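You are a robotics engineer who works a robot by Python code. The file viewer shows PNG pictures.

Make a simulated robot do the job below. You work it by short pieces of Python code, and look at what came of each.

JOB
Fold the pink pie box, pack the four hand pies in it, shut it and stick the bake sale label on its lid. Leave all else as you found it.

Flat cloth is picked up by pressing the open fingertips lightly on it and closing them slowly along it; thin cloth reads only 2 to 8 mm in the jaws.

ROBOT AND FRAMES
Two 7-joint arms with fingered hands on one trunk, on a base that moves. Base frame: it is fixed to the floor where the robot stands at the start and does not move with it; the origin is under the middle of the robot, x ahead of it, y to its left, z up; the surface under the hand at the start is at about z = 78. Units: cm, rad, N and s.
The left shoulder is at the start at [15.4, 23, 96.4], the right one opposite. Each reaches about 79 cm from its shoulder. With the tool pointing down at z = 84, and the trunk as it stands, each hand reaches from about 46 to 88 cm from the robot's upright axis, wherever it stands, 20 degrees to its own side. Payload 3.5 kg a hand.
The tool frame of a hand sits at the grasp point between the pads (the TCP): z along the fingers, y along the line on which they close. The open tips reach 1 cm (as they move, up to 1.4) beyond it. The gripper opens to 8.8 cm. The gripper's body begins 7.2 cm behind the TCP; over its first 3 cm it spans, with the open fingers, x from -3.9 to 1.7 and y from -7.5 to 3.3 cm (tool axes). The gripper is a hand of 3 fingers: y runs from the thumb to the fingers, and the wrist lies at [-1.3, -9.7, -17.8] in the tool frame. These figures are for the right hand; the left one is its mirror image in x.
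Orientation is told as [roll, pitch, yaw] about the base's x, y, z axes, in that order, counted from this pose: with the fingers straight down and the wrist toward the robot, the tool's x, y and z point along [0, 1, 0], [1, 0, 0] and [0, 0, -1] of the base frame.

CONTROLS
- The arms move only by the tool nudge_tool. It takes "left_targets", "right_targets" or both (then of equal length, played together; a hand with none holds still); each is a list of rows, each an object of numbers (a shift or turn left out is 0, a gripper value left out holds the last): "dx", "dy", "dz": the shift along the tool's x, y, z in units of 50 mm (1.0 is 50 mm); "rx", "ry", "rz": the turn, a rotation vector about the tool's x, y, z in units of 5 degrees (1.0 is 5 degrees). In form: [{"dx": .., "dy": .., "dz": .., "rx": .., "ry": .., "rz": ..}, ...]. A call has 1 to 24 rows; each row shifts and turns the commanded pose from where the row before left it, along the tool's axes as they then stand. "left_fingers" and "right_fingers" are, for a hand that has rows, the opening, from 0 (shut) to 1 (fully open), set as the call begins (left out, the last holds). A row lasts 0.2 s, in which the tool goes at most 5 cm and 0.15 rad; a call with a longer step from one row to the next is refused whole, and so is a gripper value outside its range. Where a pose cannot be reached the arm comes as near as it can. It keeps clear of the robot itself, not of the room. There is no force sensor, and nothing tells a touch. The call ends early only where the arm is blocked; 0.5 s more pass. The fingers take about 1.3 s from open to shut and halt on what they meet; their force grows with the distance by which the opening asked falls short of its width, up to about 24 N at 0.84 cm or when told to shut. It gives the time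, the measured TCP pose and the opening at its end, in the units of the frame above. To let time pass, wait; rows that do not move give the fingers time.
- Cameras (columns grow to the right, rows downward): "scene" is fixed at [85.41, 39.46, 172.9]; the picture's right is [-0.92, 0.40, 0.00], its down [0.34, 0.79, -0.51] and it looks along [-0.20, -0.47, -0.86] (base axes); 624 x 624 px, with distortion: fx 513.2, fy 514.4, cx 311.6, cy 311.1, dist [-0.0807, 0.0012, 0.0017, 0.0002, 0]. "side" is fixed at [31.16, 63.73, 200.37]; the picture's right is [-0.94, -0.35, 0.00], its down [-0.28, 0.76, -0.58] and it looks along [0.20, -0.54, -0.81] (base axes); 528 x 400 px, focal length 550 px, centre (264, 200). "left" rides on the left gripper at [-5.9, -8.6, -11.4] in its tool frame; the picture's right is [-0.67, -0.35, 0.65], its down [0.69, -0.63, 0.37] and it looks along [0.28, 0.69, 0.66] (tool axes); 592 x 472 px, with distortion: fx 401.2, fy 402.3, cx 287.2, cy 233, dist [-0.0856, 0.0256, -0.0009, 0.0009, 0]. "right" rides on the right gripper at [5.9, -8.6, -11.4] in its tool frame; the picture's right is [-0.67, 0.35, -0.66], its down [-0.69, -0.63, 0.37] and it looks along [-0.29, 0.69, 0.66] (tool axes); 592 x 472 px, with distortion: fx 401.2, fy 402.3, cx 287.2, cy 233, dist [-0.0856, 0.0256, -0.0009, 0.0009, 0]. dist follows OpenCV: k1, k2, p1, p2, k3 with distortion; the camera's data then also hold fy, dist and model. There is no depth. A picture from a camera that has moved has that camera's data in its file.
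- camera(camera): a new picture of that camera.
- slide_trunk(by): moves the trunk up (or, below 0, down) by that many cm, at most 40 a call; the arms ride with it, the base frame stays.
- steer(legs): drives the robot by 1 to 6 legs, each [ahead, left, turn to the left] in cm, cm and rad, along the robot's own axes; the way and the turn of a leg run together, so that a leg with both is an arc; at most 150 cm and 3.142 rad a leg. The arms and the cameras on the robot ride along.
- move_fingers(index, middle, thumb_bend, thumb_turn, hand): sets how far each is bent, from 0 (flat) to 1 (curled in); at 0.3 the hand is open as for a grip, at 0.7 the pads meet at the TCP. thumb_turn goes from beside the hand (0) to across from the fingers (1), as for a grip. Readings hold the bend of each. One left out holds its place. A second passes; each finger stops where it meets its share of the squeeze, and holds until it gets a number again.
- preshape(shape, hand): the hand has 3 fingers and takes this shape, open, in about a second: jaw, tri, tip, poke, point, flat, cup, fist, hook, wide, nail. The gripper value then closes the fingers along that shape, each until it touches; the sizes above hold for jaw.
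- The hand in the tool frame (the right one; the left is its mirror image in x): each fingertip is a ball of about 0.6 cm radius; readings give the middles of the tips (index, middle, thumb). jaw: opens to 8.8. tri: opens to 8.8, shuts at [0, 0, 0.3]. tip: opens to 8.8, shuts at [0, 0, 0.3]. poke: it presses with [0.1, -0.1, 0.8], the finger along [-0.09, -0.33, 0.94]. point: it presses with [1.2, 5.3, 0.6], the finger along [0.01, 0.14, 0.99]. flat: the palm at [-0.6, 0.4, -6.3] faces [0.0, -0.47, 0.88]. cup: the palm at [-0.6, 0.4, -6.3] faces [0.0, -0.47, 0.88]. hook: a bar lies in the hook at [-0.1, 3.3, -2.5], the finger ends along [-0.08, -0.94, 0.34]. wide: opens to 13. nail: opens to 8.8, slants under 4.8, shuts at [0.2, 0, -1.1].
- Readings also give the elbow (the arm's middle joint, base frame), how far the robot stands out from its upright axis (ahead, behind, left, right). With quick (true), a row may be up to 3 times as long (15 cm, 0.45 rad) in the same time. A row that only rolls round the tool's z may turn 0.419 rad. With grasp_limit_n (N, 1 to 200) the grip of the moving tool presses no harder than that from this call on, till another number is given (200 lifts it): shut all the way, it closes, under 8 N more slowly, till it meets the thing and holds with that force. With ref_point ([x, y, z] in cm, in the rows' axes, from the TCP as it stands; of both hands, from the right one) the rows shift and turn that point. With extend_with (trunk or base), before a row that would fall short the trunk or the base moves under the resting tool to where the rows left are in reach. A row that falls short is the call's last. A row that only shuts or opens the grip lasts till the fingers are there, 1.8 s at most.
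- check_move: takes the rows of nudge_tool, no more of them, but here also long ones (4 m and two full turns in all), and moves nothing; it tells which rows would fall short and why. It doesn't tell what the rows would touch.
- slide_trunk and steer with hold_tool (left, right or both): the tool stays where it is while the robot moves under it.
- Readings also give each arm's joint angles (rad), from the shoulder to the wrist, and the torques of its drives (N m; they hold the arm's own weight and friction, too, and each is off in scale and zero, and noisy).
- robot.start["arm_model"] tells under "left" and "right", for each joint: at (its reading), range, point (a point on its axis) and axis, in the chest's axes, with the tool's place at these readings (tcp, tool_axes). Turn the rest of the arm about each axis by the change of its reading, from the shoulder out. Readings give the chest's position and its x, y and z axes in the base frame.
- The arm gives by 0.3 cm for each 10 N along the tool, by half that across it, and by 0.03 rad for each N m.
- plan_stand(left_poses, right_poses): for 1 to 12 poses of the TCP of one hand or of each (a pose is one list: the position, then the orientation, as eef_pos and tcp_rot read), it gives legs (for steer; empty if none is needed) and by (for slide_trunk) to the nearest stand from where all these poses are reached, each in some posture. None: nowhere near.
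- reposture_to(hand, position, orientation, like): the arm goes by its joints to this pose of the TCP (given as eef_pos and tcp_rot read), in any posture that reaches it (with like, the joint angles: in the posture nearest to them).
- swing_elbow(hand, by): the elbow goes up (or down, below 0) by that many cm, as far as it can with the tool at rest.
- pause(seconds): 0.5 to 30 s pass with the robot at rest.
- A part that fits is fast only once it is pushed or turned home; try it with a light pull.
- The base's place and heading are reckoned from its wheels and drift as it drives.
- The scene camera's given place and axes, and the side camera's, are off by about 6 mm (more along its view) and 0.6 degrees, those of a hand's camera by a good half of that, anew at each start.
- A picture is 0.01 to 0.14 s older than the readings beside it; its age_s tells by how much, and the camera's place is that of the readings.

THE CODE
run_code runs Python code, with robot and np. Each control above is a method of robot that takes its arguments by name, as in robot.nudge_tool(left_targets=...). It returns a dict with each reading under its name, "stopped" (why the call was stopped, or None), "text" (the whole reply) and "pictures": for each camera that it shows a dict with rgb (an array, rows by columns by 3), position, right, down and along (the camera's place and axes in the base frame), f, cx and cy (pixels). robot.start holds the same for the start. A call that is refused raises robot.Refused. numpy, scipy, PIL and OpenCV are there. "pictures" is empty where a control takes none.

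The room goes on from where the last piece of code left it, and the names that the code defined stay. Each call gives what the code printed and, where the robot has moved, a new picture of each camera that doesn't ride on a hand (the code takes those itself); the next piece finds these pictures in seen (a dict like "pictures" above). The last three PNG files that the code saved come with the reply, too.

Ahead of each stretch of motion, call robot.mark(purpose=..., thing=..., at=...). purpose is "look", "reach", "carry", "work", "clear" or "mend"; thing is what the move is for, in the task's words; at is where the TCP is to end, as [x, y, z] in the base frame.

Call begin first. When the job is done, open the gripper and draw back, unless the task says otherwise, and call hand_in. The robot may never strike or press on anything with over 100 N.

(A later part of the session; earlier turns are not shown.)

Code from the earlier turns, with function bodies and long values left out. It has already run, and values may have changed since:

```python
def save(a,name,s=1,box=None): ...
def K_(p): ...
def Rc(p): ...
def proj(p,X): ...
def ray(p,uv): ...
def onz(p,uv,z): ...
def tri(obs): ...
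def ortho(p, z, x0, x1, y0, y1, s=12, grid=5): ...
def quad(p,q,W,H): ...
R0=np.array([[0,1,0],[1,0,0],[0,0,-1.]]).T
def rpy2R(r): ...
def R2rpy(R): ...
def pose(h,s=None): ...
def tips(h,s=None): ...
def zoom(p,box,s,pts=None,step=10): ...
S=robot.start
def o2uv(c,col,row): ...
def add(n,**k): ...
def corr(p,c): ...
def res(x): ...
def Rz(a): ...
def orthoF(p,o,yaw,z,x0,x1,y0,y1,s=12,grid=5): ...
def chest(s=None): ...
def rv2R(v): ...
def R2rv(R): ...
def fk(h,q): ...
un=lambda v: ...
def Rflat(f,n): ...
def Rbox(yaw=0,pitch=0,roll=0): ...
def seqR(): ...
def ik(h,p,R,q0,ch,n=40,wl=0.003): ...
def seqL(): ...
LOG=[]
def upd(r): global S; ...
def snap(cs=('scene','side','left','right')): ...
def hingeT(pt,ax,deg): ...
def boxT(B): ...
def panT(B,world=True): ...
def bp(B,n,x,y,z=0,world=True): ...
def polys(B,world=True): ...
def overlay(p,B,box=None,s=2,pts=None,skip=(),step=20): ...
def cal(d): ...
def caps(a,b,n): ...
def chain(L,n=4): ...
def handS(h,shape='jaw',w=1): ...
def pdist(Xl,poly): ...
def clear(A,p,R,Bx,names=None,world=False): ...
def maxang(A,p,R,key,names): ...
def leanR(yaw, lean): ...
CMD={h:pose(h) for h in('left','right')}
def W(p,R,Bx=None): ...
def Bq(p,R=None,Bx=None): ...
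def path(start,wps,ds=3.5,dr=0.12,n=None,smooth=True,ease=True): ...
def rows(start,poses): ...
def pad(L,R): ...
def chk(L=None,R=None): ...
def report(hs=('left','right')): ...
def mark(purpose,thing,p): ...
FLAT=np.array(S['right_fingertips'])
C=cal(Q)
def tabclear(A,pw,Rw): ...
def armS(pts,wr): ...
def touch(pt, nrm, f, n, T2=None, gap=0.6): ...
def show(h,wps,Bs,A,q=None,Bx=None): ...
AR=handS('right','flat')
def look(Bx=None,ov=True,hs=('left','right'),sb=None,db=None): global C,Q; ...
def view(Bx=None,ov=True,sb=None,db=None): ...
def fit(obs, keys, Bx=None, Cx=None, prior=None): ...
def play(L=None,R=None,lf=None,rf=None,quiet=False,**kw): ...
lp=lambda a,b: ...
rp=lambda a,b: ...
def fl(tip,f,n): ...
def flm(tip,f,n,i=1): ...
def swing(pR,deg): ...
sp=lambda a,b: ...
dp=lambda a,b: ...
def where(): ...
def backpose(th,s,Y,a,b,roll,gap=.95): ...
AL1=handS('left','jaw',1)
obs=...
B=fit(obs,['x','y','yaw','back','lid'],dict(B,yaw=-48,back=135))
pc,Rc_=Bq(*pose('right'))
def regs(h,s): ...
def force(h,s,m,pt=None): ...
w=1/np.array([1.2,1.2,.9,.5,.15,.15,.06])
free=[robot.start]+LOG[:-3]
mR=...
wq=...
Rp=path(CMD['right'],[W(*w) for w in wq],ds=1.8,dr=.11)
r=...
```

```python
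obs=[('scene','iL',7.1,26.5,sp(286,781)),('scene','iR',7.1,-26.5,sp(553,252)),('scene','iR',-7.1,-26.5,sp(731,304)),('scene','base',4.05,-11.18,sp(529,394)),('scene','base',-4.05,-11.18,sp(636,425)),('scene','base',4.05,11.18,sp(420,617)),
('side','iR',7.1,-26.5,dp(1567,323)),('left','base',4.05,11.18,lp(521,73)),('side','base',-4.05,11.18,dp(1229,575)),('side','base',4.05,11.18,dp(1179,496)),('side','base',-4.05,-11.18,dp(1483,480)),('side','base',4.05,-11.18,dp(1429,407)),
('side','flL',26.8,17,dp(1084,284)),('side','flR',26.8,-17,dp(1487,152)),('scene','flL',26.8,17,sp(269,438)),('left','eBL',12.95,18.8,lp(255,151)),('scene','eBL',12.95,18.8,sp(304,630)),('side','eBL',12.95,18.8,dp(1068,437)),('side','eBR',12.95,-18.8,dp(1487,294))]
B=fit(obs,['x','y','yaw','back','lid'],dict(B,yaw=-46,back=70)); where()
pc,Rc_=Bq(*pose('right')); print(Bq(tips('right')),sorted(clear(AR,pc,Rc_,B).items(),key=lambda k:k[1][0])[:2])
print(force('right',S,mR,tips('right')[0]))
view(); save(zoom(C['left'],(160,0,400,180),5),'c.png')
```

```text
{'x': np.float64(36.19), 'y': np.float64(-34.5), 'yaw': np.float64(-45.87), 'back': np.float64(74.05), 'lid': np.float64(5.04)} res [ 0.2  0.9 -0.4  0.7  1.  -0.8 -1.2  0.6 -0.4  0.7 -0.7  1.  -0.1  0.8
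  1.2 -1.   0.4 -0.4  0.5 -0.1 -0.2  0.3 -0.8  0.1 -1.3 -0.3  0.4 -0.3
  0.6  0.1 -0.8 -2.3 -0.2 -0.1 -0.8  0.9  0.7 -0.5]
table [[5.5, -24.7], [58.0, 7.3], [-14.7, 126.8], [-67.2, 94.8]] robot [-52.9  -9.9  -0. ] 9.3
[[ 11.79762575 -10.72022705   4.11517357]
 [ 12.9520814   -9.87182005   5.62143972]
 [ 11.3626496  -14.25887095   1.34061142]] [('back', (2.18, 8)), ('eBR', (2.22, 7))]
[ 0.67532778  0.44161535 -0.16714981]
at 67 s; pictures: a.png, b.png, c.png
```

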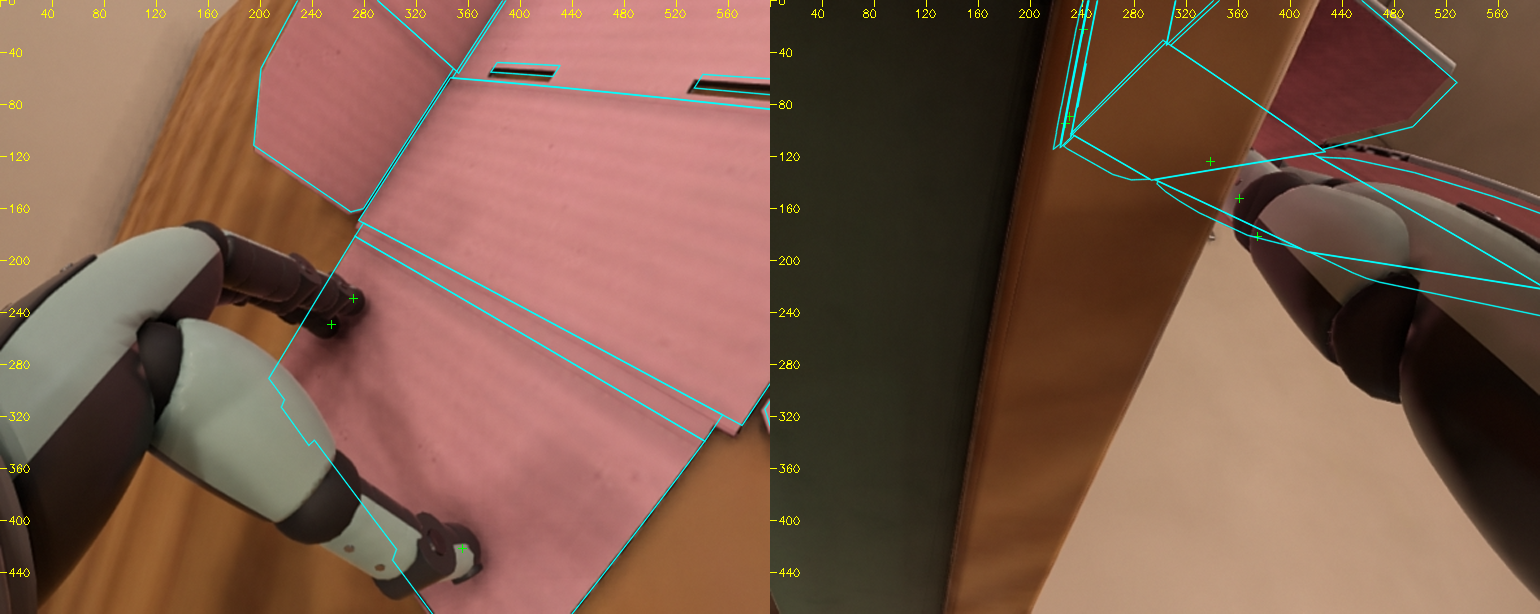

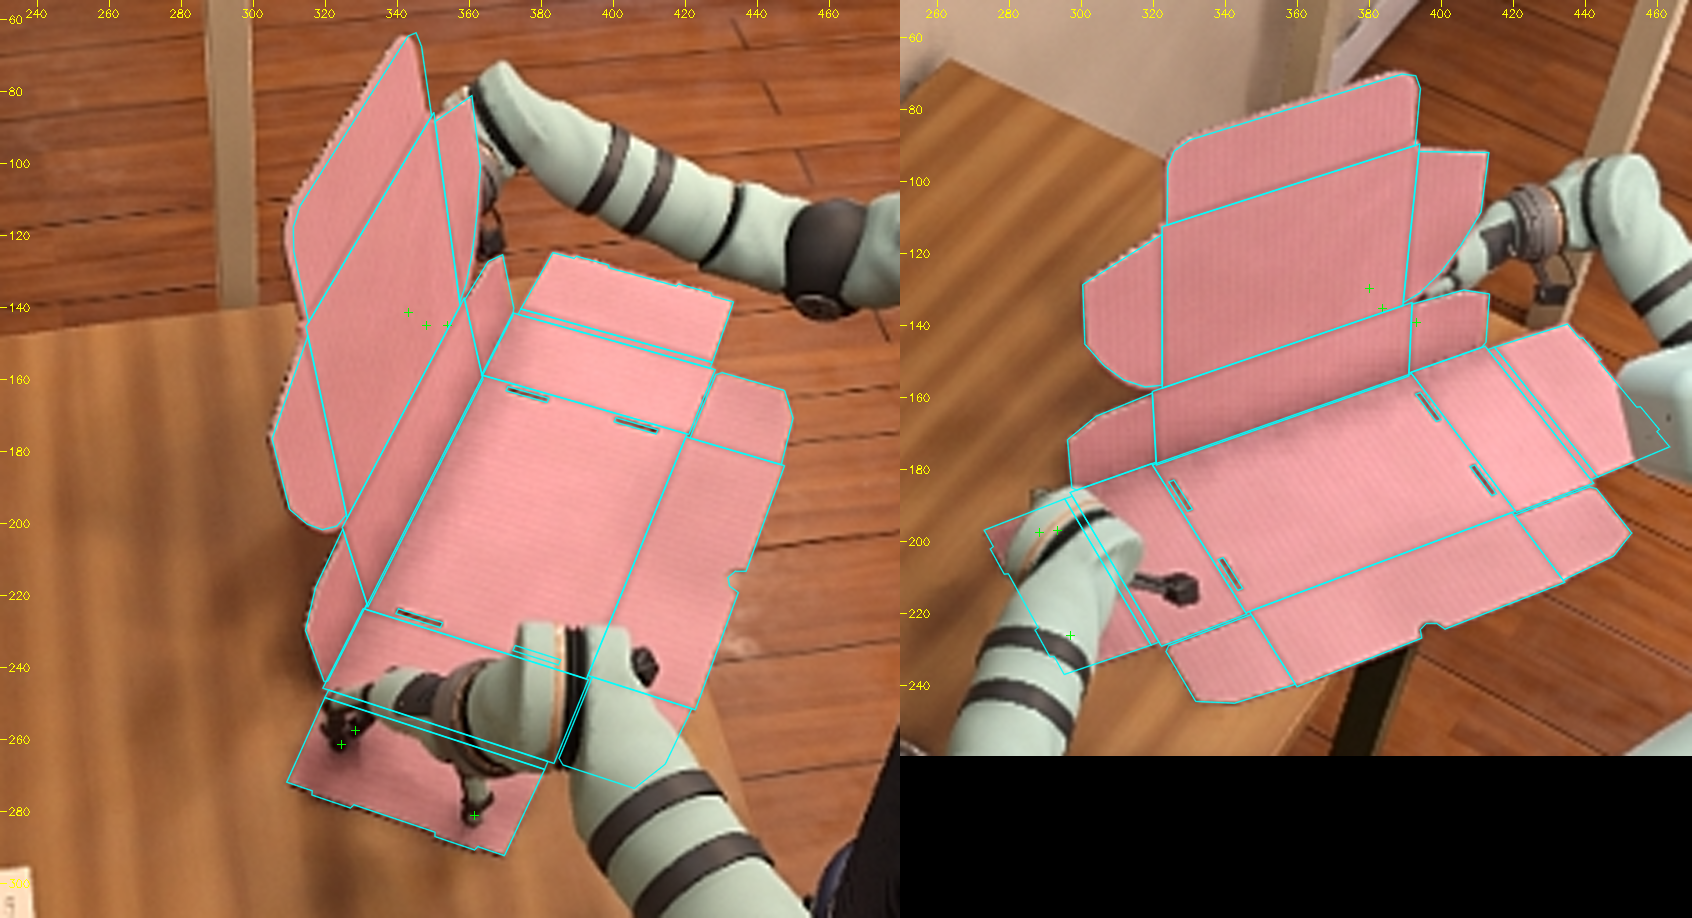

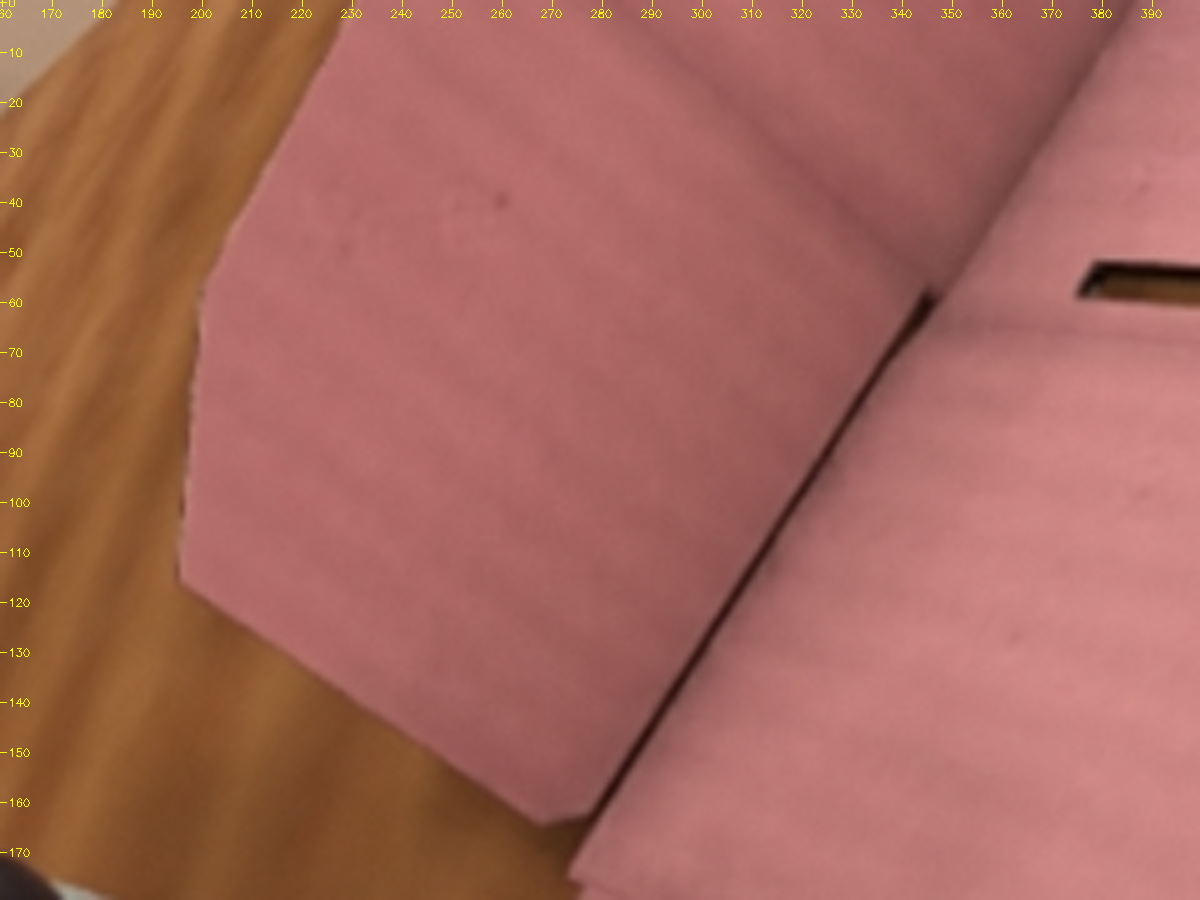

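```python
p,R=CMD['left']; pl,Rl=Bq(p,R)
RB=Rbox(-88)@rv2R(np.array([1.,0,0])*np.radians(-1.1))
Lp=path(CMD['left'],[W(pl+[0,0,3.5],Rl)],n=3)
mark('reach','floor of the pie box',W((1,4.5,2),R0)[0])
r=upd(robot.steer(legs=[[-6,4,0]],hold_tool='both'))
print({k:v for k,v in r.items() if k not in robot.start}, S['robot x, y, heading']); where()
def touchP(Bi,pan,x,y,f,n,side=-1,gap=None,T2=None,lead=None):
    # leading flat fingertip touches panel pan at its flat coordinates (x,y); side -1: from the outer face
    T=panT(Bi,False)[pan]; pt=(T@[x,y,0,1])[:3]; nr=T[:3,2]*(-side); T2=FLAT[:2] if T2 is None else T2
    gap=gap if gap is not None else (.95 if side<0 else .6)
    R=Rflat(f,n); i=int((T2@R.T@nr).argmax()) if lead is None else lead
    return pt-nr*gap-R@T2[i],R
fE=(-.05,.92,-.38); nE=(0,0,1)
ear=lambda a,r,s=3.3,**k: touchP(dict(B,eBR=a),'eBR',7.62+s,-11.5-r,fE,nE,**k)
pre=ear(0,5,gap=2.2)
pc,Rc_=Bq(*CMD['right'])
wq=[(pc+[1,-3,1.5],Rc_@rv2R(R2rv(Rc_.T@pre[1])*.4)),pre]
show('right',wq,[B]*2,AR)
Rp=path(CMD['right'],[W(*w) for w in wq],n=11); print([min(v[0] for v in clear(AR,*Bq(p,R),B).values()) for p,R in Rp],[tabclear(AR,p,R)[0] for p,R in Rp])
Lp=path(CMD['left'],[W(pl+[0,-.5,3],Rl),W((.5,12,3.6),Rbox(-65)),W((1,4.5,1.7),RB)],n=11); print([min(v[0] for v in clear(AL1,*Bq(p,R),B).values()) for p,R in Lp])
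r=chk(Lp,Rp)
```

```text
{} [-10.72, 3.38, -0.641]
table [[5.5, -24.7], [58.0, 7.3], [-14.7, 126.8], [-67.2, 94.8]] robot [-59.8  -7.3  -0. ] 9.1
[ 19.5 -17.6   2.3] [('eBR', (3.2, 25)), ('flR', (4.34, 7)), ('back', (4.66, 8))] tab (4.89, 25) ik 0.0 [ 1.5  0.7  0.1  0.5  2.3 -1.9 -1.4]
[ 11.9 -23.2  -2.4] [('eBR', (0.94, 25)), ('iR', (2.48, 25)), ('sR', (2.62, 25))] tab (2.03, 17) ik 0.0 [ 1.3  0.8 -0.1  0.8  2.4 -2.1 -0.7]
[2.72, 3.1, 3.28, 3.26, 3.08, 2.75, 2.25, 1.53, 0.7, 0.63, 0.94] [1.85, 3.02, 3.94, 4.65, 5.14, 5.32, 5.2, 4.78, 4.06, 2.83, 2.03]
[1.51, 2.11, 2.37, 2.54, 2.64, 2.69, 2.7, 2.61, 2.08, 1.28, 0.9]
every row is in reach
left fingertips at the last pose, as now bent (base frame): [[36.6, -35.2, 81.1], [37.4, -36.3, 81.1], [43.5, -28.6, 81.0]]
right fingertips at the last pose, as now bent (base frame): [[31.5, -53.5, 80.7], [33.5, -54.2, 80.1], [27.2, -54.6, 81.1]]
at 71 s; pictures: scene, side
```

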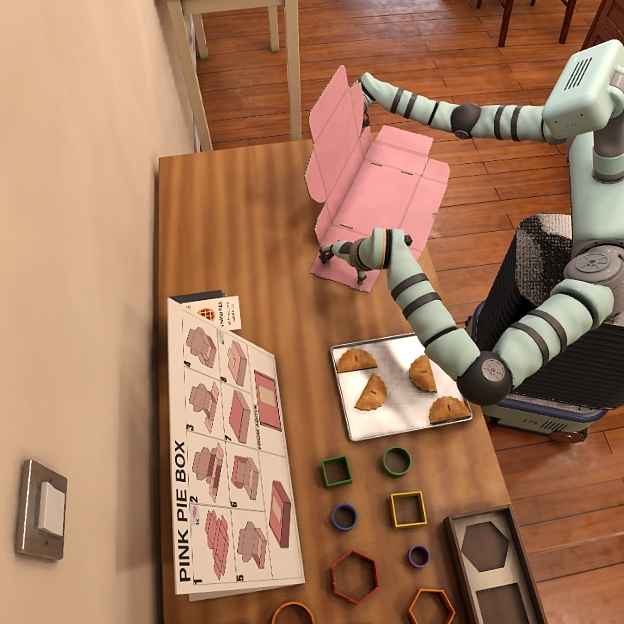

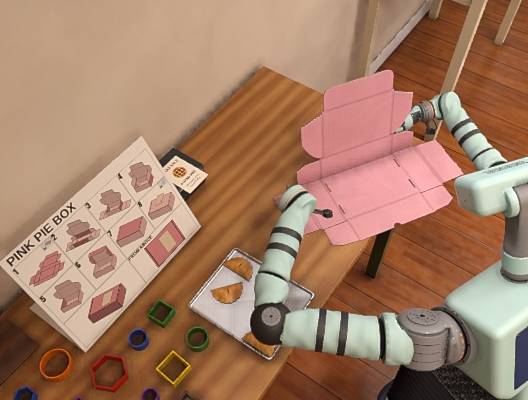

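```python
mark('reach','back right ear of the pie box',Rp[-1][0])
r=play(Lp,Rp)
look()
```

```text
EXTRA {"left joints allow a turn about the tool's z of": [0.873, -3.142], "right joints allow a turn about the tool's z of": [3.491, -0.349]}
left tcp(box) [1.13 4.53 2.77] err [0.13 0.03 1.07] rot [-0.5 -0.4  0.6] w 8.69 bend [0.31, 0.3, 0.3, 0.97] 
   tips [[0.9, -0.34, 2.62], [2.33, -0.43, 2.47], [0.94, 9.52, 2.52]] 
   q [1.698, 0.721, -0.826, 1.335, 2.278, -1.653, -0.264] tau [21.86, 4.28, 7.82, 0.49, 0.36, 0.22, 0.03] elbow [-21.  31.  13.]
right tcp(box) [ 11.83 -23.33  -2.53] err [-0.06 -0.14 -0.17] rot [ 0.1 -0.4  0.2] w 0.0 bend [0.0, 0.01, 0.32, 0.0] 
   tips [[10.44, -16.56, 2.31], [12.26, -15.68, 1.84], [8.23, -20.47, 2.8]] 
   q [1.319, 0.869, -0.202, 0.873, 2.477, -2.007, -0.682] tau [13.9, 8.59, 3.69, 3.73, 0.54, 0.41, 0.01] elbow [-15. -40.   6.]
at 75 s; pictures: scene, side, a.png, b.png
```

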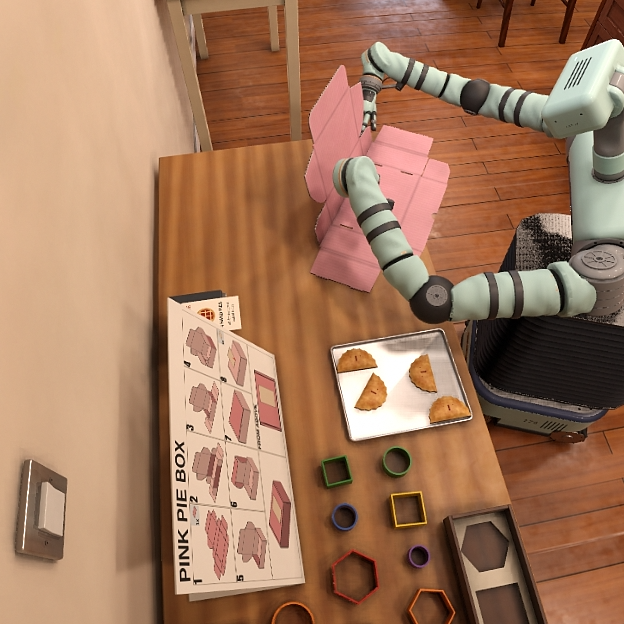

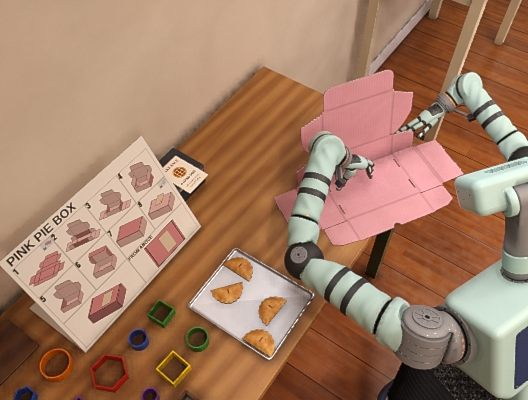

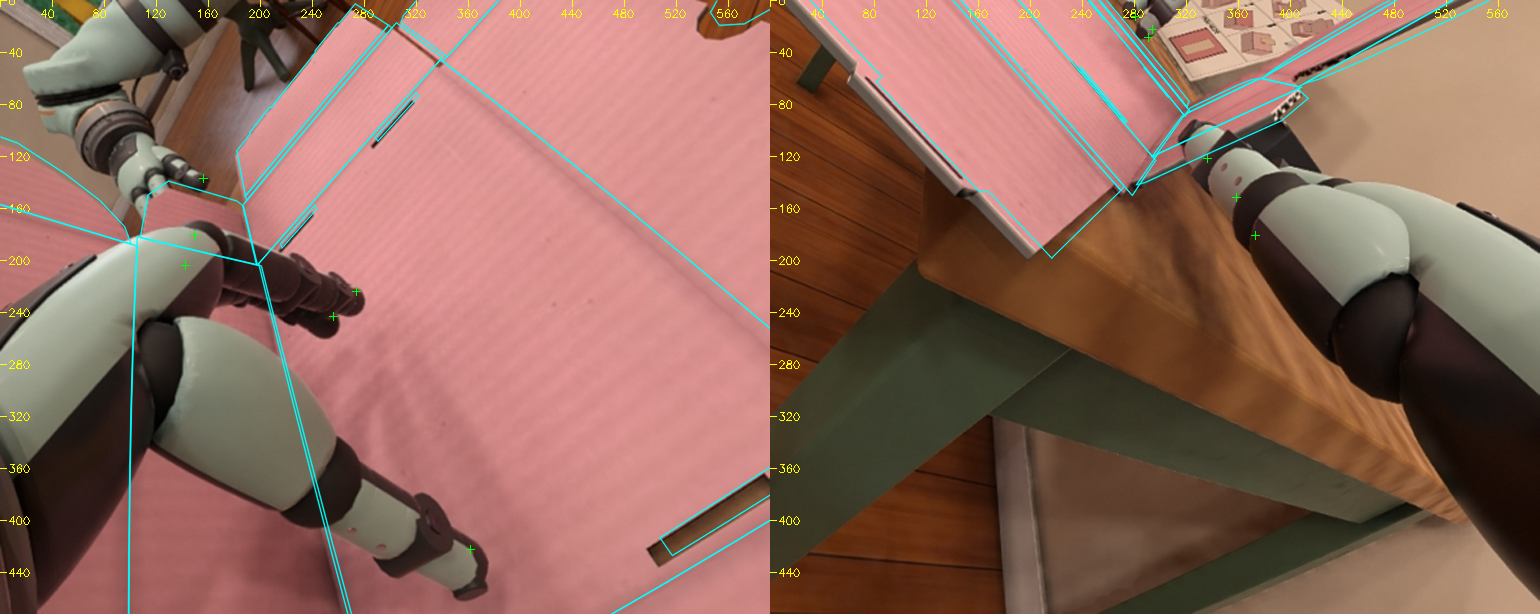

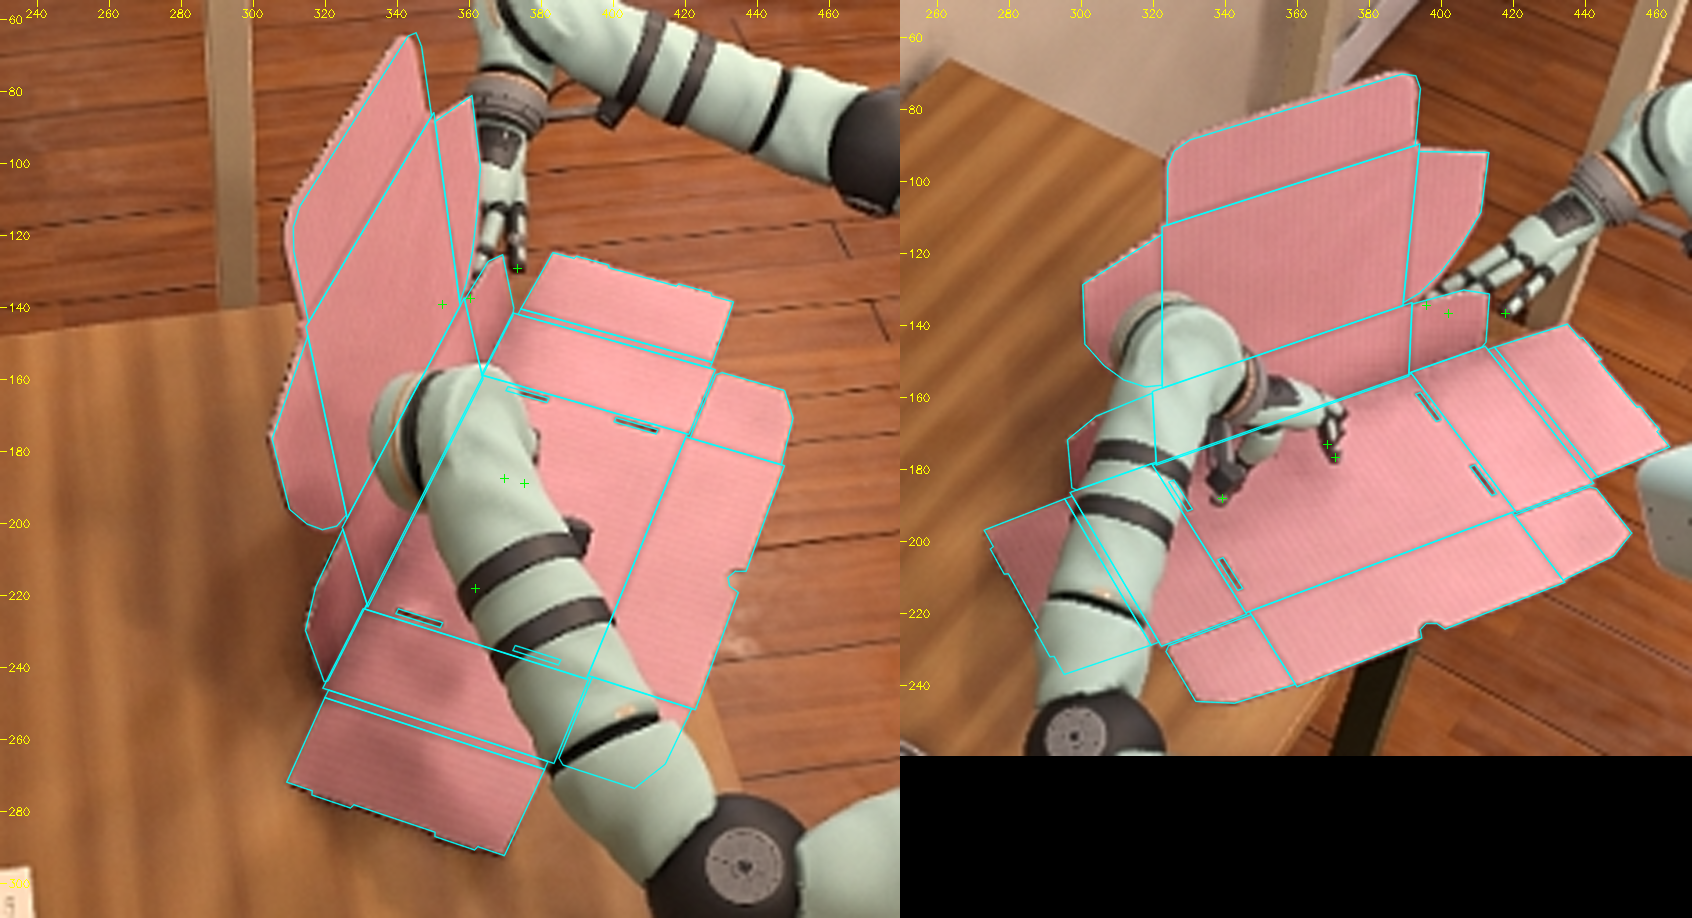

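```python
CMD['left']=pose('left'); CMD['right']=pose('right')
p,R=CMD['left']; Lp=path(CMD['left'],[(p+[0,0,-2.4],R)],n=4)
wq=[ear(0,5),ear(22,5,3.1),ear(45,5,2.9),ear(68,4.8,2.7),ear(90,4.3,2.7),ear(110,4.5,2.7),ear(128,5.3,2.7)]
show('right',wq,[dict(B,eBR=a) for a in(0,22,45,68,90,110,128)],AR)
Rp=[CMD['right']]*3+path(CMD['right'],[W(*w) for w in wq],ds=1.6)
r=chk(Lp,Rp)
def frc():
    print('F right (box axes)',(force('right',S,mR,tips('right')[:2].mean(0))@boxT(B)[:3,:3]).round(1),'F left',(force('left',S,mR,tips('left').mean(0))@boxT(B)[:3,:3]).round(1))
if 'every row is in reach' in r:
    mark('work','back right ear of the pie box',Rp[-1][0])
    r=play(Lp,Rp); frc()
    B.update(eBR=128)
    look()
```

```text
[ 10.7 -23.2  -2. ] [('eBR', (-0.02, 5)), ('oR', (2.64, 8)), ('iR', (2.65, 25))] tab (2.37, 17) ik 0.0 [ 1.3  0.8 -0.1  1.   2.4 -2.  -0.6]
[  8.8 -23.1  -1.7] [('eBR', (0.15, 8)), ('oR', (2.58, 8)), ('iR', (2.99, 25))] tab (2.71, 17) ik 0.0 [ 1.2  0.9 -0.1  1.1  2.4 -2.  -0.5]
[  6.9 -22.3  -1.4] [('eBR', (0.15, 8)), ('back', (2.57, 17)), ('oR', (2.8, 17))] tab (3.03, 17) ik 0.0 [ 1.1  0.8 -0.   1.2  2.4 -2.  -0.5]
[  3.8 -21.8  -1.1] [('eBR', (0.15, 17)), ('oR', (3.03, 17)), ('sR', (3.54, 25))] tab (3.26, 17) ik 0.0 [ 1.   0.9  0.   1.4  2.4 -2.  -0.4]
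[  3.7 -20.1  -1.1] [('eBR', (0.15, 17)), ('oR', (3.08, 17)), ('base', (3.12, 17))] tab (3.31, 17) ik 0.0 [ 1.   0.8  0.   1.5  2.4 -1.9 -0.4]
[  3.4 -18.5  -1. ] [('eBR', (0.15, 17)), ('base', (3.14, 17)), ('oR', (3.24, 8))] tab (3.37, 17) ik 0.0 [ 1.   0.8  0.   1.5  2.3 -1.9 -0.3]
[  3.3 -16.6  -1. ] [('eBR', (0.15, 17)), ('base', (3.19, 17)), ('oR', (3.69, 7))] tab (3.42, 17) ik 0.0 [ 1.   0.8 -0.   1.5  2.3 -1.9 -0.3]
every row is in reach
left fingertips at the last pose, as now bent (base frame): [[36.6, -35.2, 78.7], [37.5, -36.3, 78.6], [43.7, -28.4, 78.6]]
right fingertips at the last pose, as now bent (base frame): [[30.4, -42.7, 82.2], [32.4, -43.4, 81.7], [26.1, -43.8, 82.7]]
EXTRA {"left joints allow a turn about the tool's z of": [0.873, -3.142], "right joints allow a turn about the tool's z of": [2.618, -0.698]}
left tcp(box) [1.12 4.71 0.67] err [-0.01  0.18  0.3 ] rot [-0.   0.1 -0.3] w 8.16 bend [0.31, 0.3, 0.35, 0.97] 
   tips [[0.86, -0.16, 0.52], [2.2, -0.22, 0.54], [0.96, 9.7, 0.42]] 
   q [1.656, 0.709, -0.827, 1.337, 2.244, -1.63, -0.298] tau [18.11, 4.27, 4.93, 0.35, -0.09, -0.04, 0.02] elbow [-21.  31.  12.]
right tcp(box) [  3.3  -16.65  -1.13] err [ 0.03 -0.01 -0.16] rot [-0.2 -0.1 -0. ] w 0.0 bend [0.0, 0.0, 0.32, 0.0] 
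   tips [[1.97, -9.85, 3.69], [3.75, -8.76, 3.76], [-0.25, -13.75, 4.2]] 
   q [1.065, 0.927, -0.195, 1.52, 2.365, -1.684, -0.445] tau [11.63, 7.43, 4.73, 2.96, 0.28, 0.4, 0.02] elbow [-19. -44.   2.]
F right (box axes) [-0.   1.5 -0.8] F left [0.9 2.3 0.6]
at 81 s; pictures: scene, side, a.png, b.png
```

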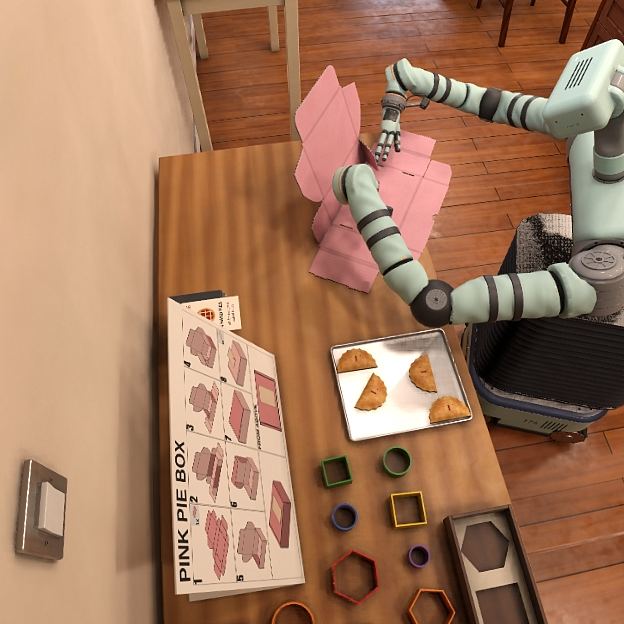

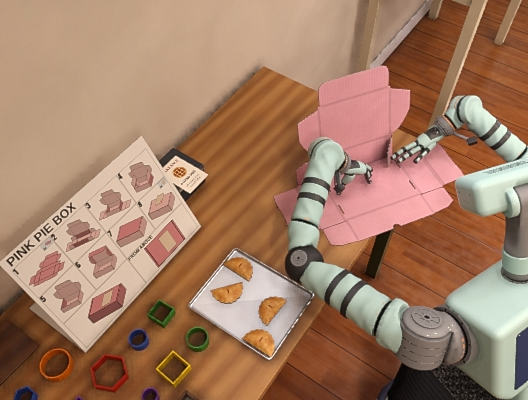

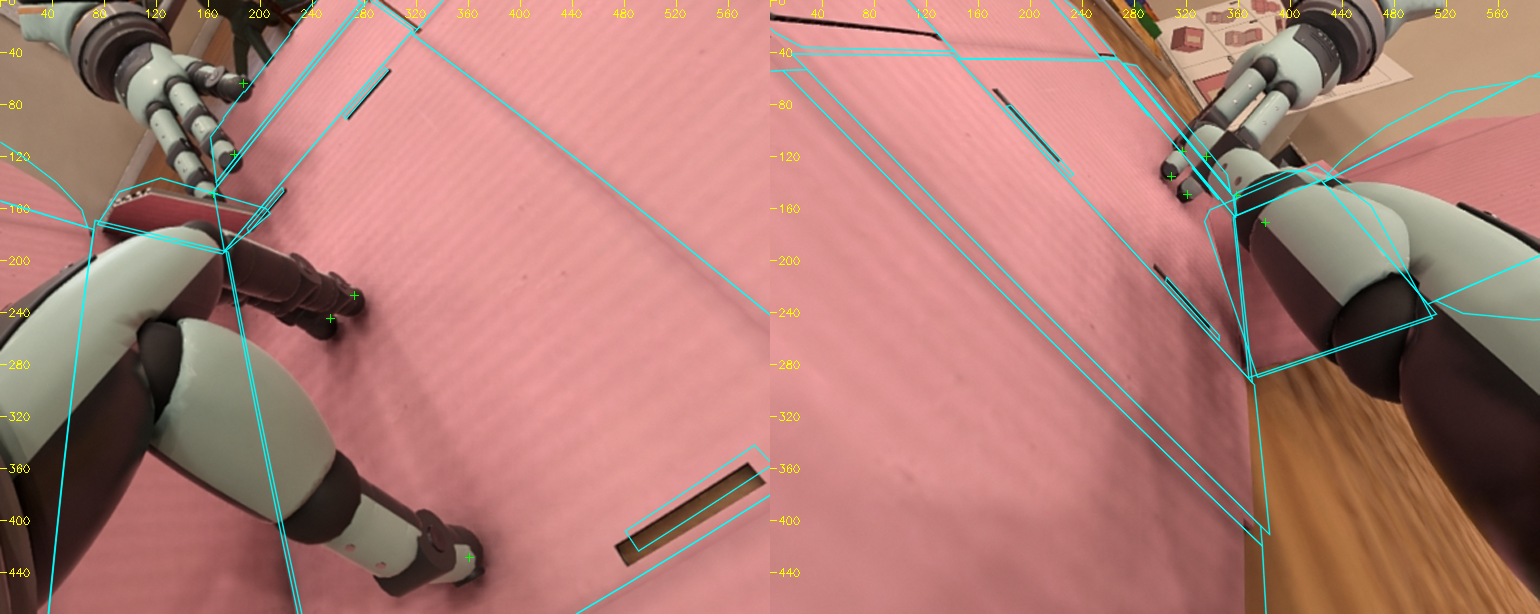

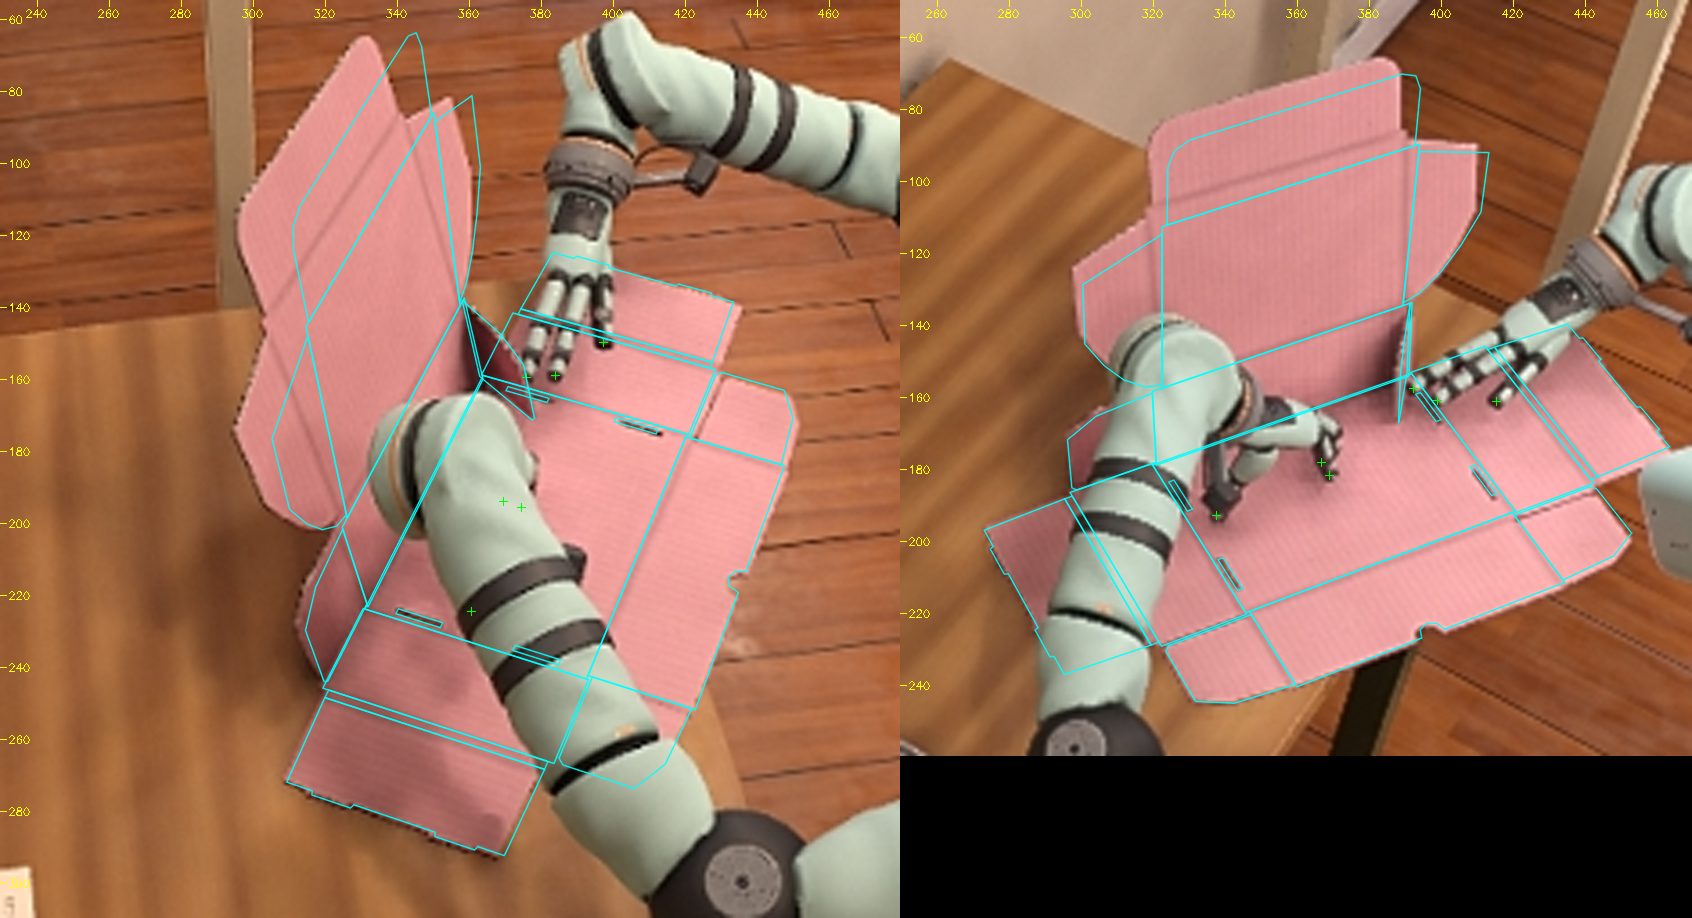

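```python
obs=[('scene','iL',7.1,26.5,sp(286,781)),('scene','iL',-7.1,26.5,sp(500,857)),('scene','iR',-7.1,-26.5,sp(742,308)),('scene','base',-4.05,-11.18,sp(641,428)),
('side','base',-4.05,11.18,dp(1230,575)),('side','base',-4.05,-11.18,dp(1485,483)),('left','base',-4.05,11.18,lp(690,514)),('right','base',-4.05,-11.18,rp(1026,126)),('right','base',4.05,-11.18,rp(1184,300)),
('side','flL',26.8,17,dp(1073,268)),('side','flR',26.8,-17,dp(1477,143)),('scene','flL',26.8,17,sp(233,429)),('scene','eBL',12.95,18.8,sp(295,627)),('scene','eBR',8.1,-18.7,sp(531,414)),('side','eBR',8.1,-18.7,dp(1396,417))]
B=fit(obs,['x','y','yaw','back','lid','eBR'],dict(B,back=66))
print(Bq(tips('right')),sorted(clear(AR,*Bq(*pose('right')),B).items(),key=lambda k:k[1][0])[:2])
save(np.hstack([overlay(C['left'],B,(40,80,260,240),3.5),overlay(C['scene'],B,(340,125,400,185),560/60)]),'a.png')
```

```text
{'x': np.float64(36.05), 'y': np.float64(-34.35), 'yaw': np.float64(-47.14), 'back': np.float64(67.23), 'lid': np.float64(5.0), 'eBR': np.float64(131.62)} res [-2.4 -1.3 -1.7 -0.6  0.2 -0.7  0.   0.5 -0.9 -0.4 -0.2  1.1  2.8 -3.3
  1.5  2.4 -0.4  1.1 -1.2 -1.   0.3  0.1  0.6  1.3 -1.2 -0.7  0.4  0.9
  0.1  0.5]
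[[  2.39120307  -9.80036452   3.69291437]
 [  4.14112343  -8.67419796   3.76382014]
 [  0.25250995 -13.74676465   4.20410686]] [('eBR', (0.29, 17)), ('base', (3.0, 17))]
at 81 s; pictures: a.png
```

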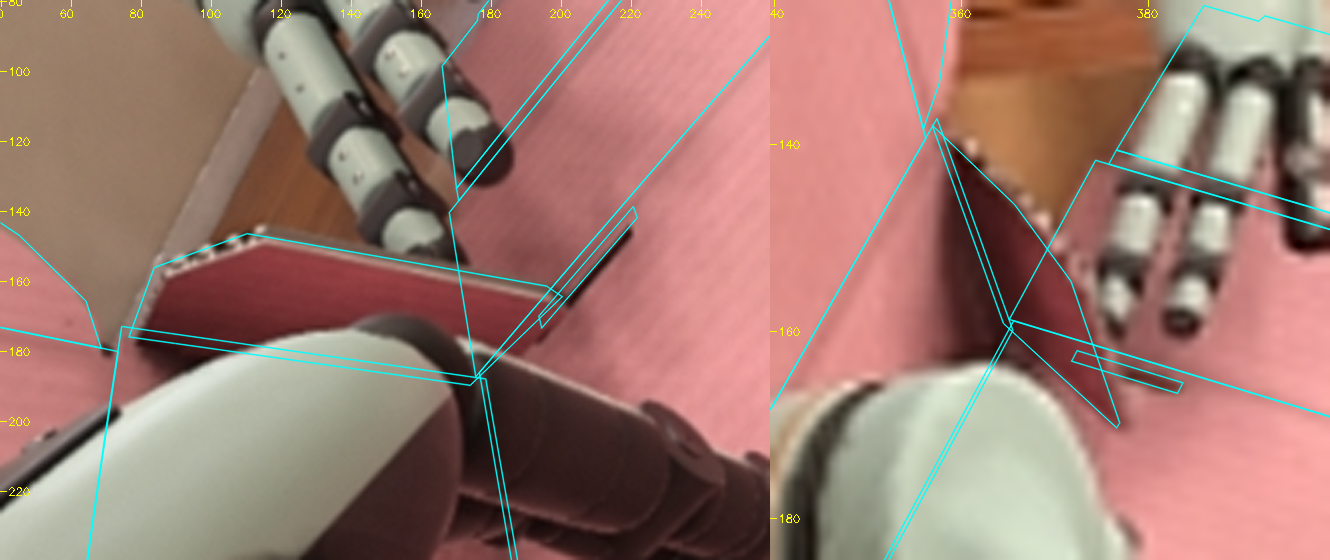

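```python
pc,Rc_=Bq(*CMD['right'])
wq=[(pc+[0,.85,0],Rc_)]
Rp=path(CMD['right'],[W(*w) for w in wq],n=2); Rp+=[Rp[-1]]*3
wq=[ear(118,6.1,2.6),ear(95,6.4,2.6),ear(65,6.6,2.6),flm((0,-18.5,5.5),fE,nE)]
Rp+=path(Rp[-1],[W(*w) for w in wq],ds=2)
mark('work','back right ear of the pie box',Rp[-1][0])
r=play(None,Rp); frc()
B.update(eBR=78)
look()
```

```text
EXTRA {"right joints allow a turn about the tool's z of": [2.618, -0.349]}
left tcp(box) [1.28 4.74 0.71] err [0.05 0.19 0.34] rot [ 0.2  0.1 -0. ] w 7.65 bend [0.31, 0.3, 0.38, 0.97] 
   tips [[1.15, -0.13, 0.55], [2.5, -0.15, 0.57], [0.95, 9.37, 0.49]] 
   q [1.66, 0.709, -0.829, 1.335, 2.243, -1.63, -0.293] tau [17.74, 3.65, 4.36, 0.68, 0.12, -0.15, -0.03] elbow [-22.  31.  12.]
right tcp(box) [ -0.54 -26.32   0.6 ] err [ 0.03 -0.09 -0.14] rot [-0.2  0.  -0.2] w 0.0 bend [0.0, 0.01, 0.32, 0.0] 
   tips [[-1.84, -19.52, 5.42], [0.01, -18.7, 4.96], [-4.08, -23.41, 5.94]] 
   q [0.775, 1.154, 0.028, 1.67, 2.588, -1.728, -0.483] tau [8.96, 10.37, 5.13, 1.99, 0.47, 0.33, 0.04] elbow [-24. -52.   4.]
F right (box axes) [-0.4  0.2  0. ] F left [-0.4  1.8 -0.4]
at 87 s; pictures: scene, side, a.png, b.png
```

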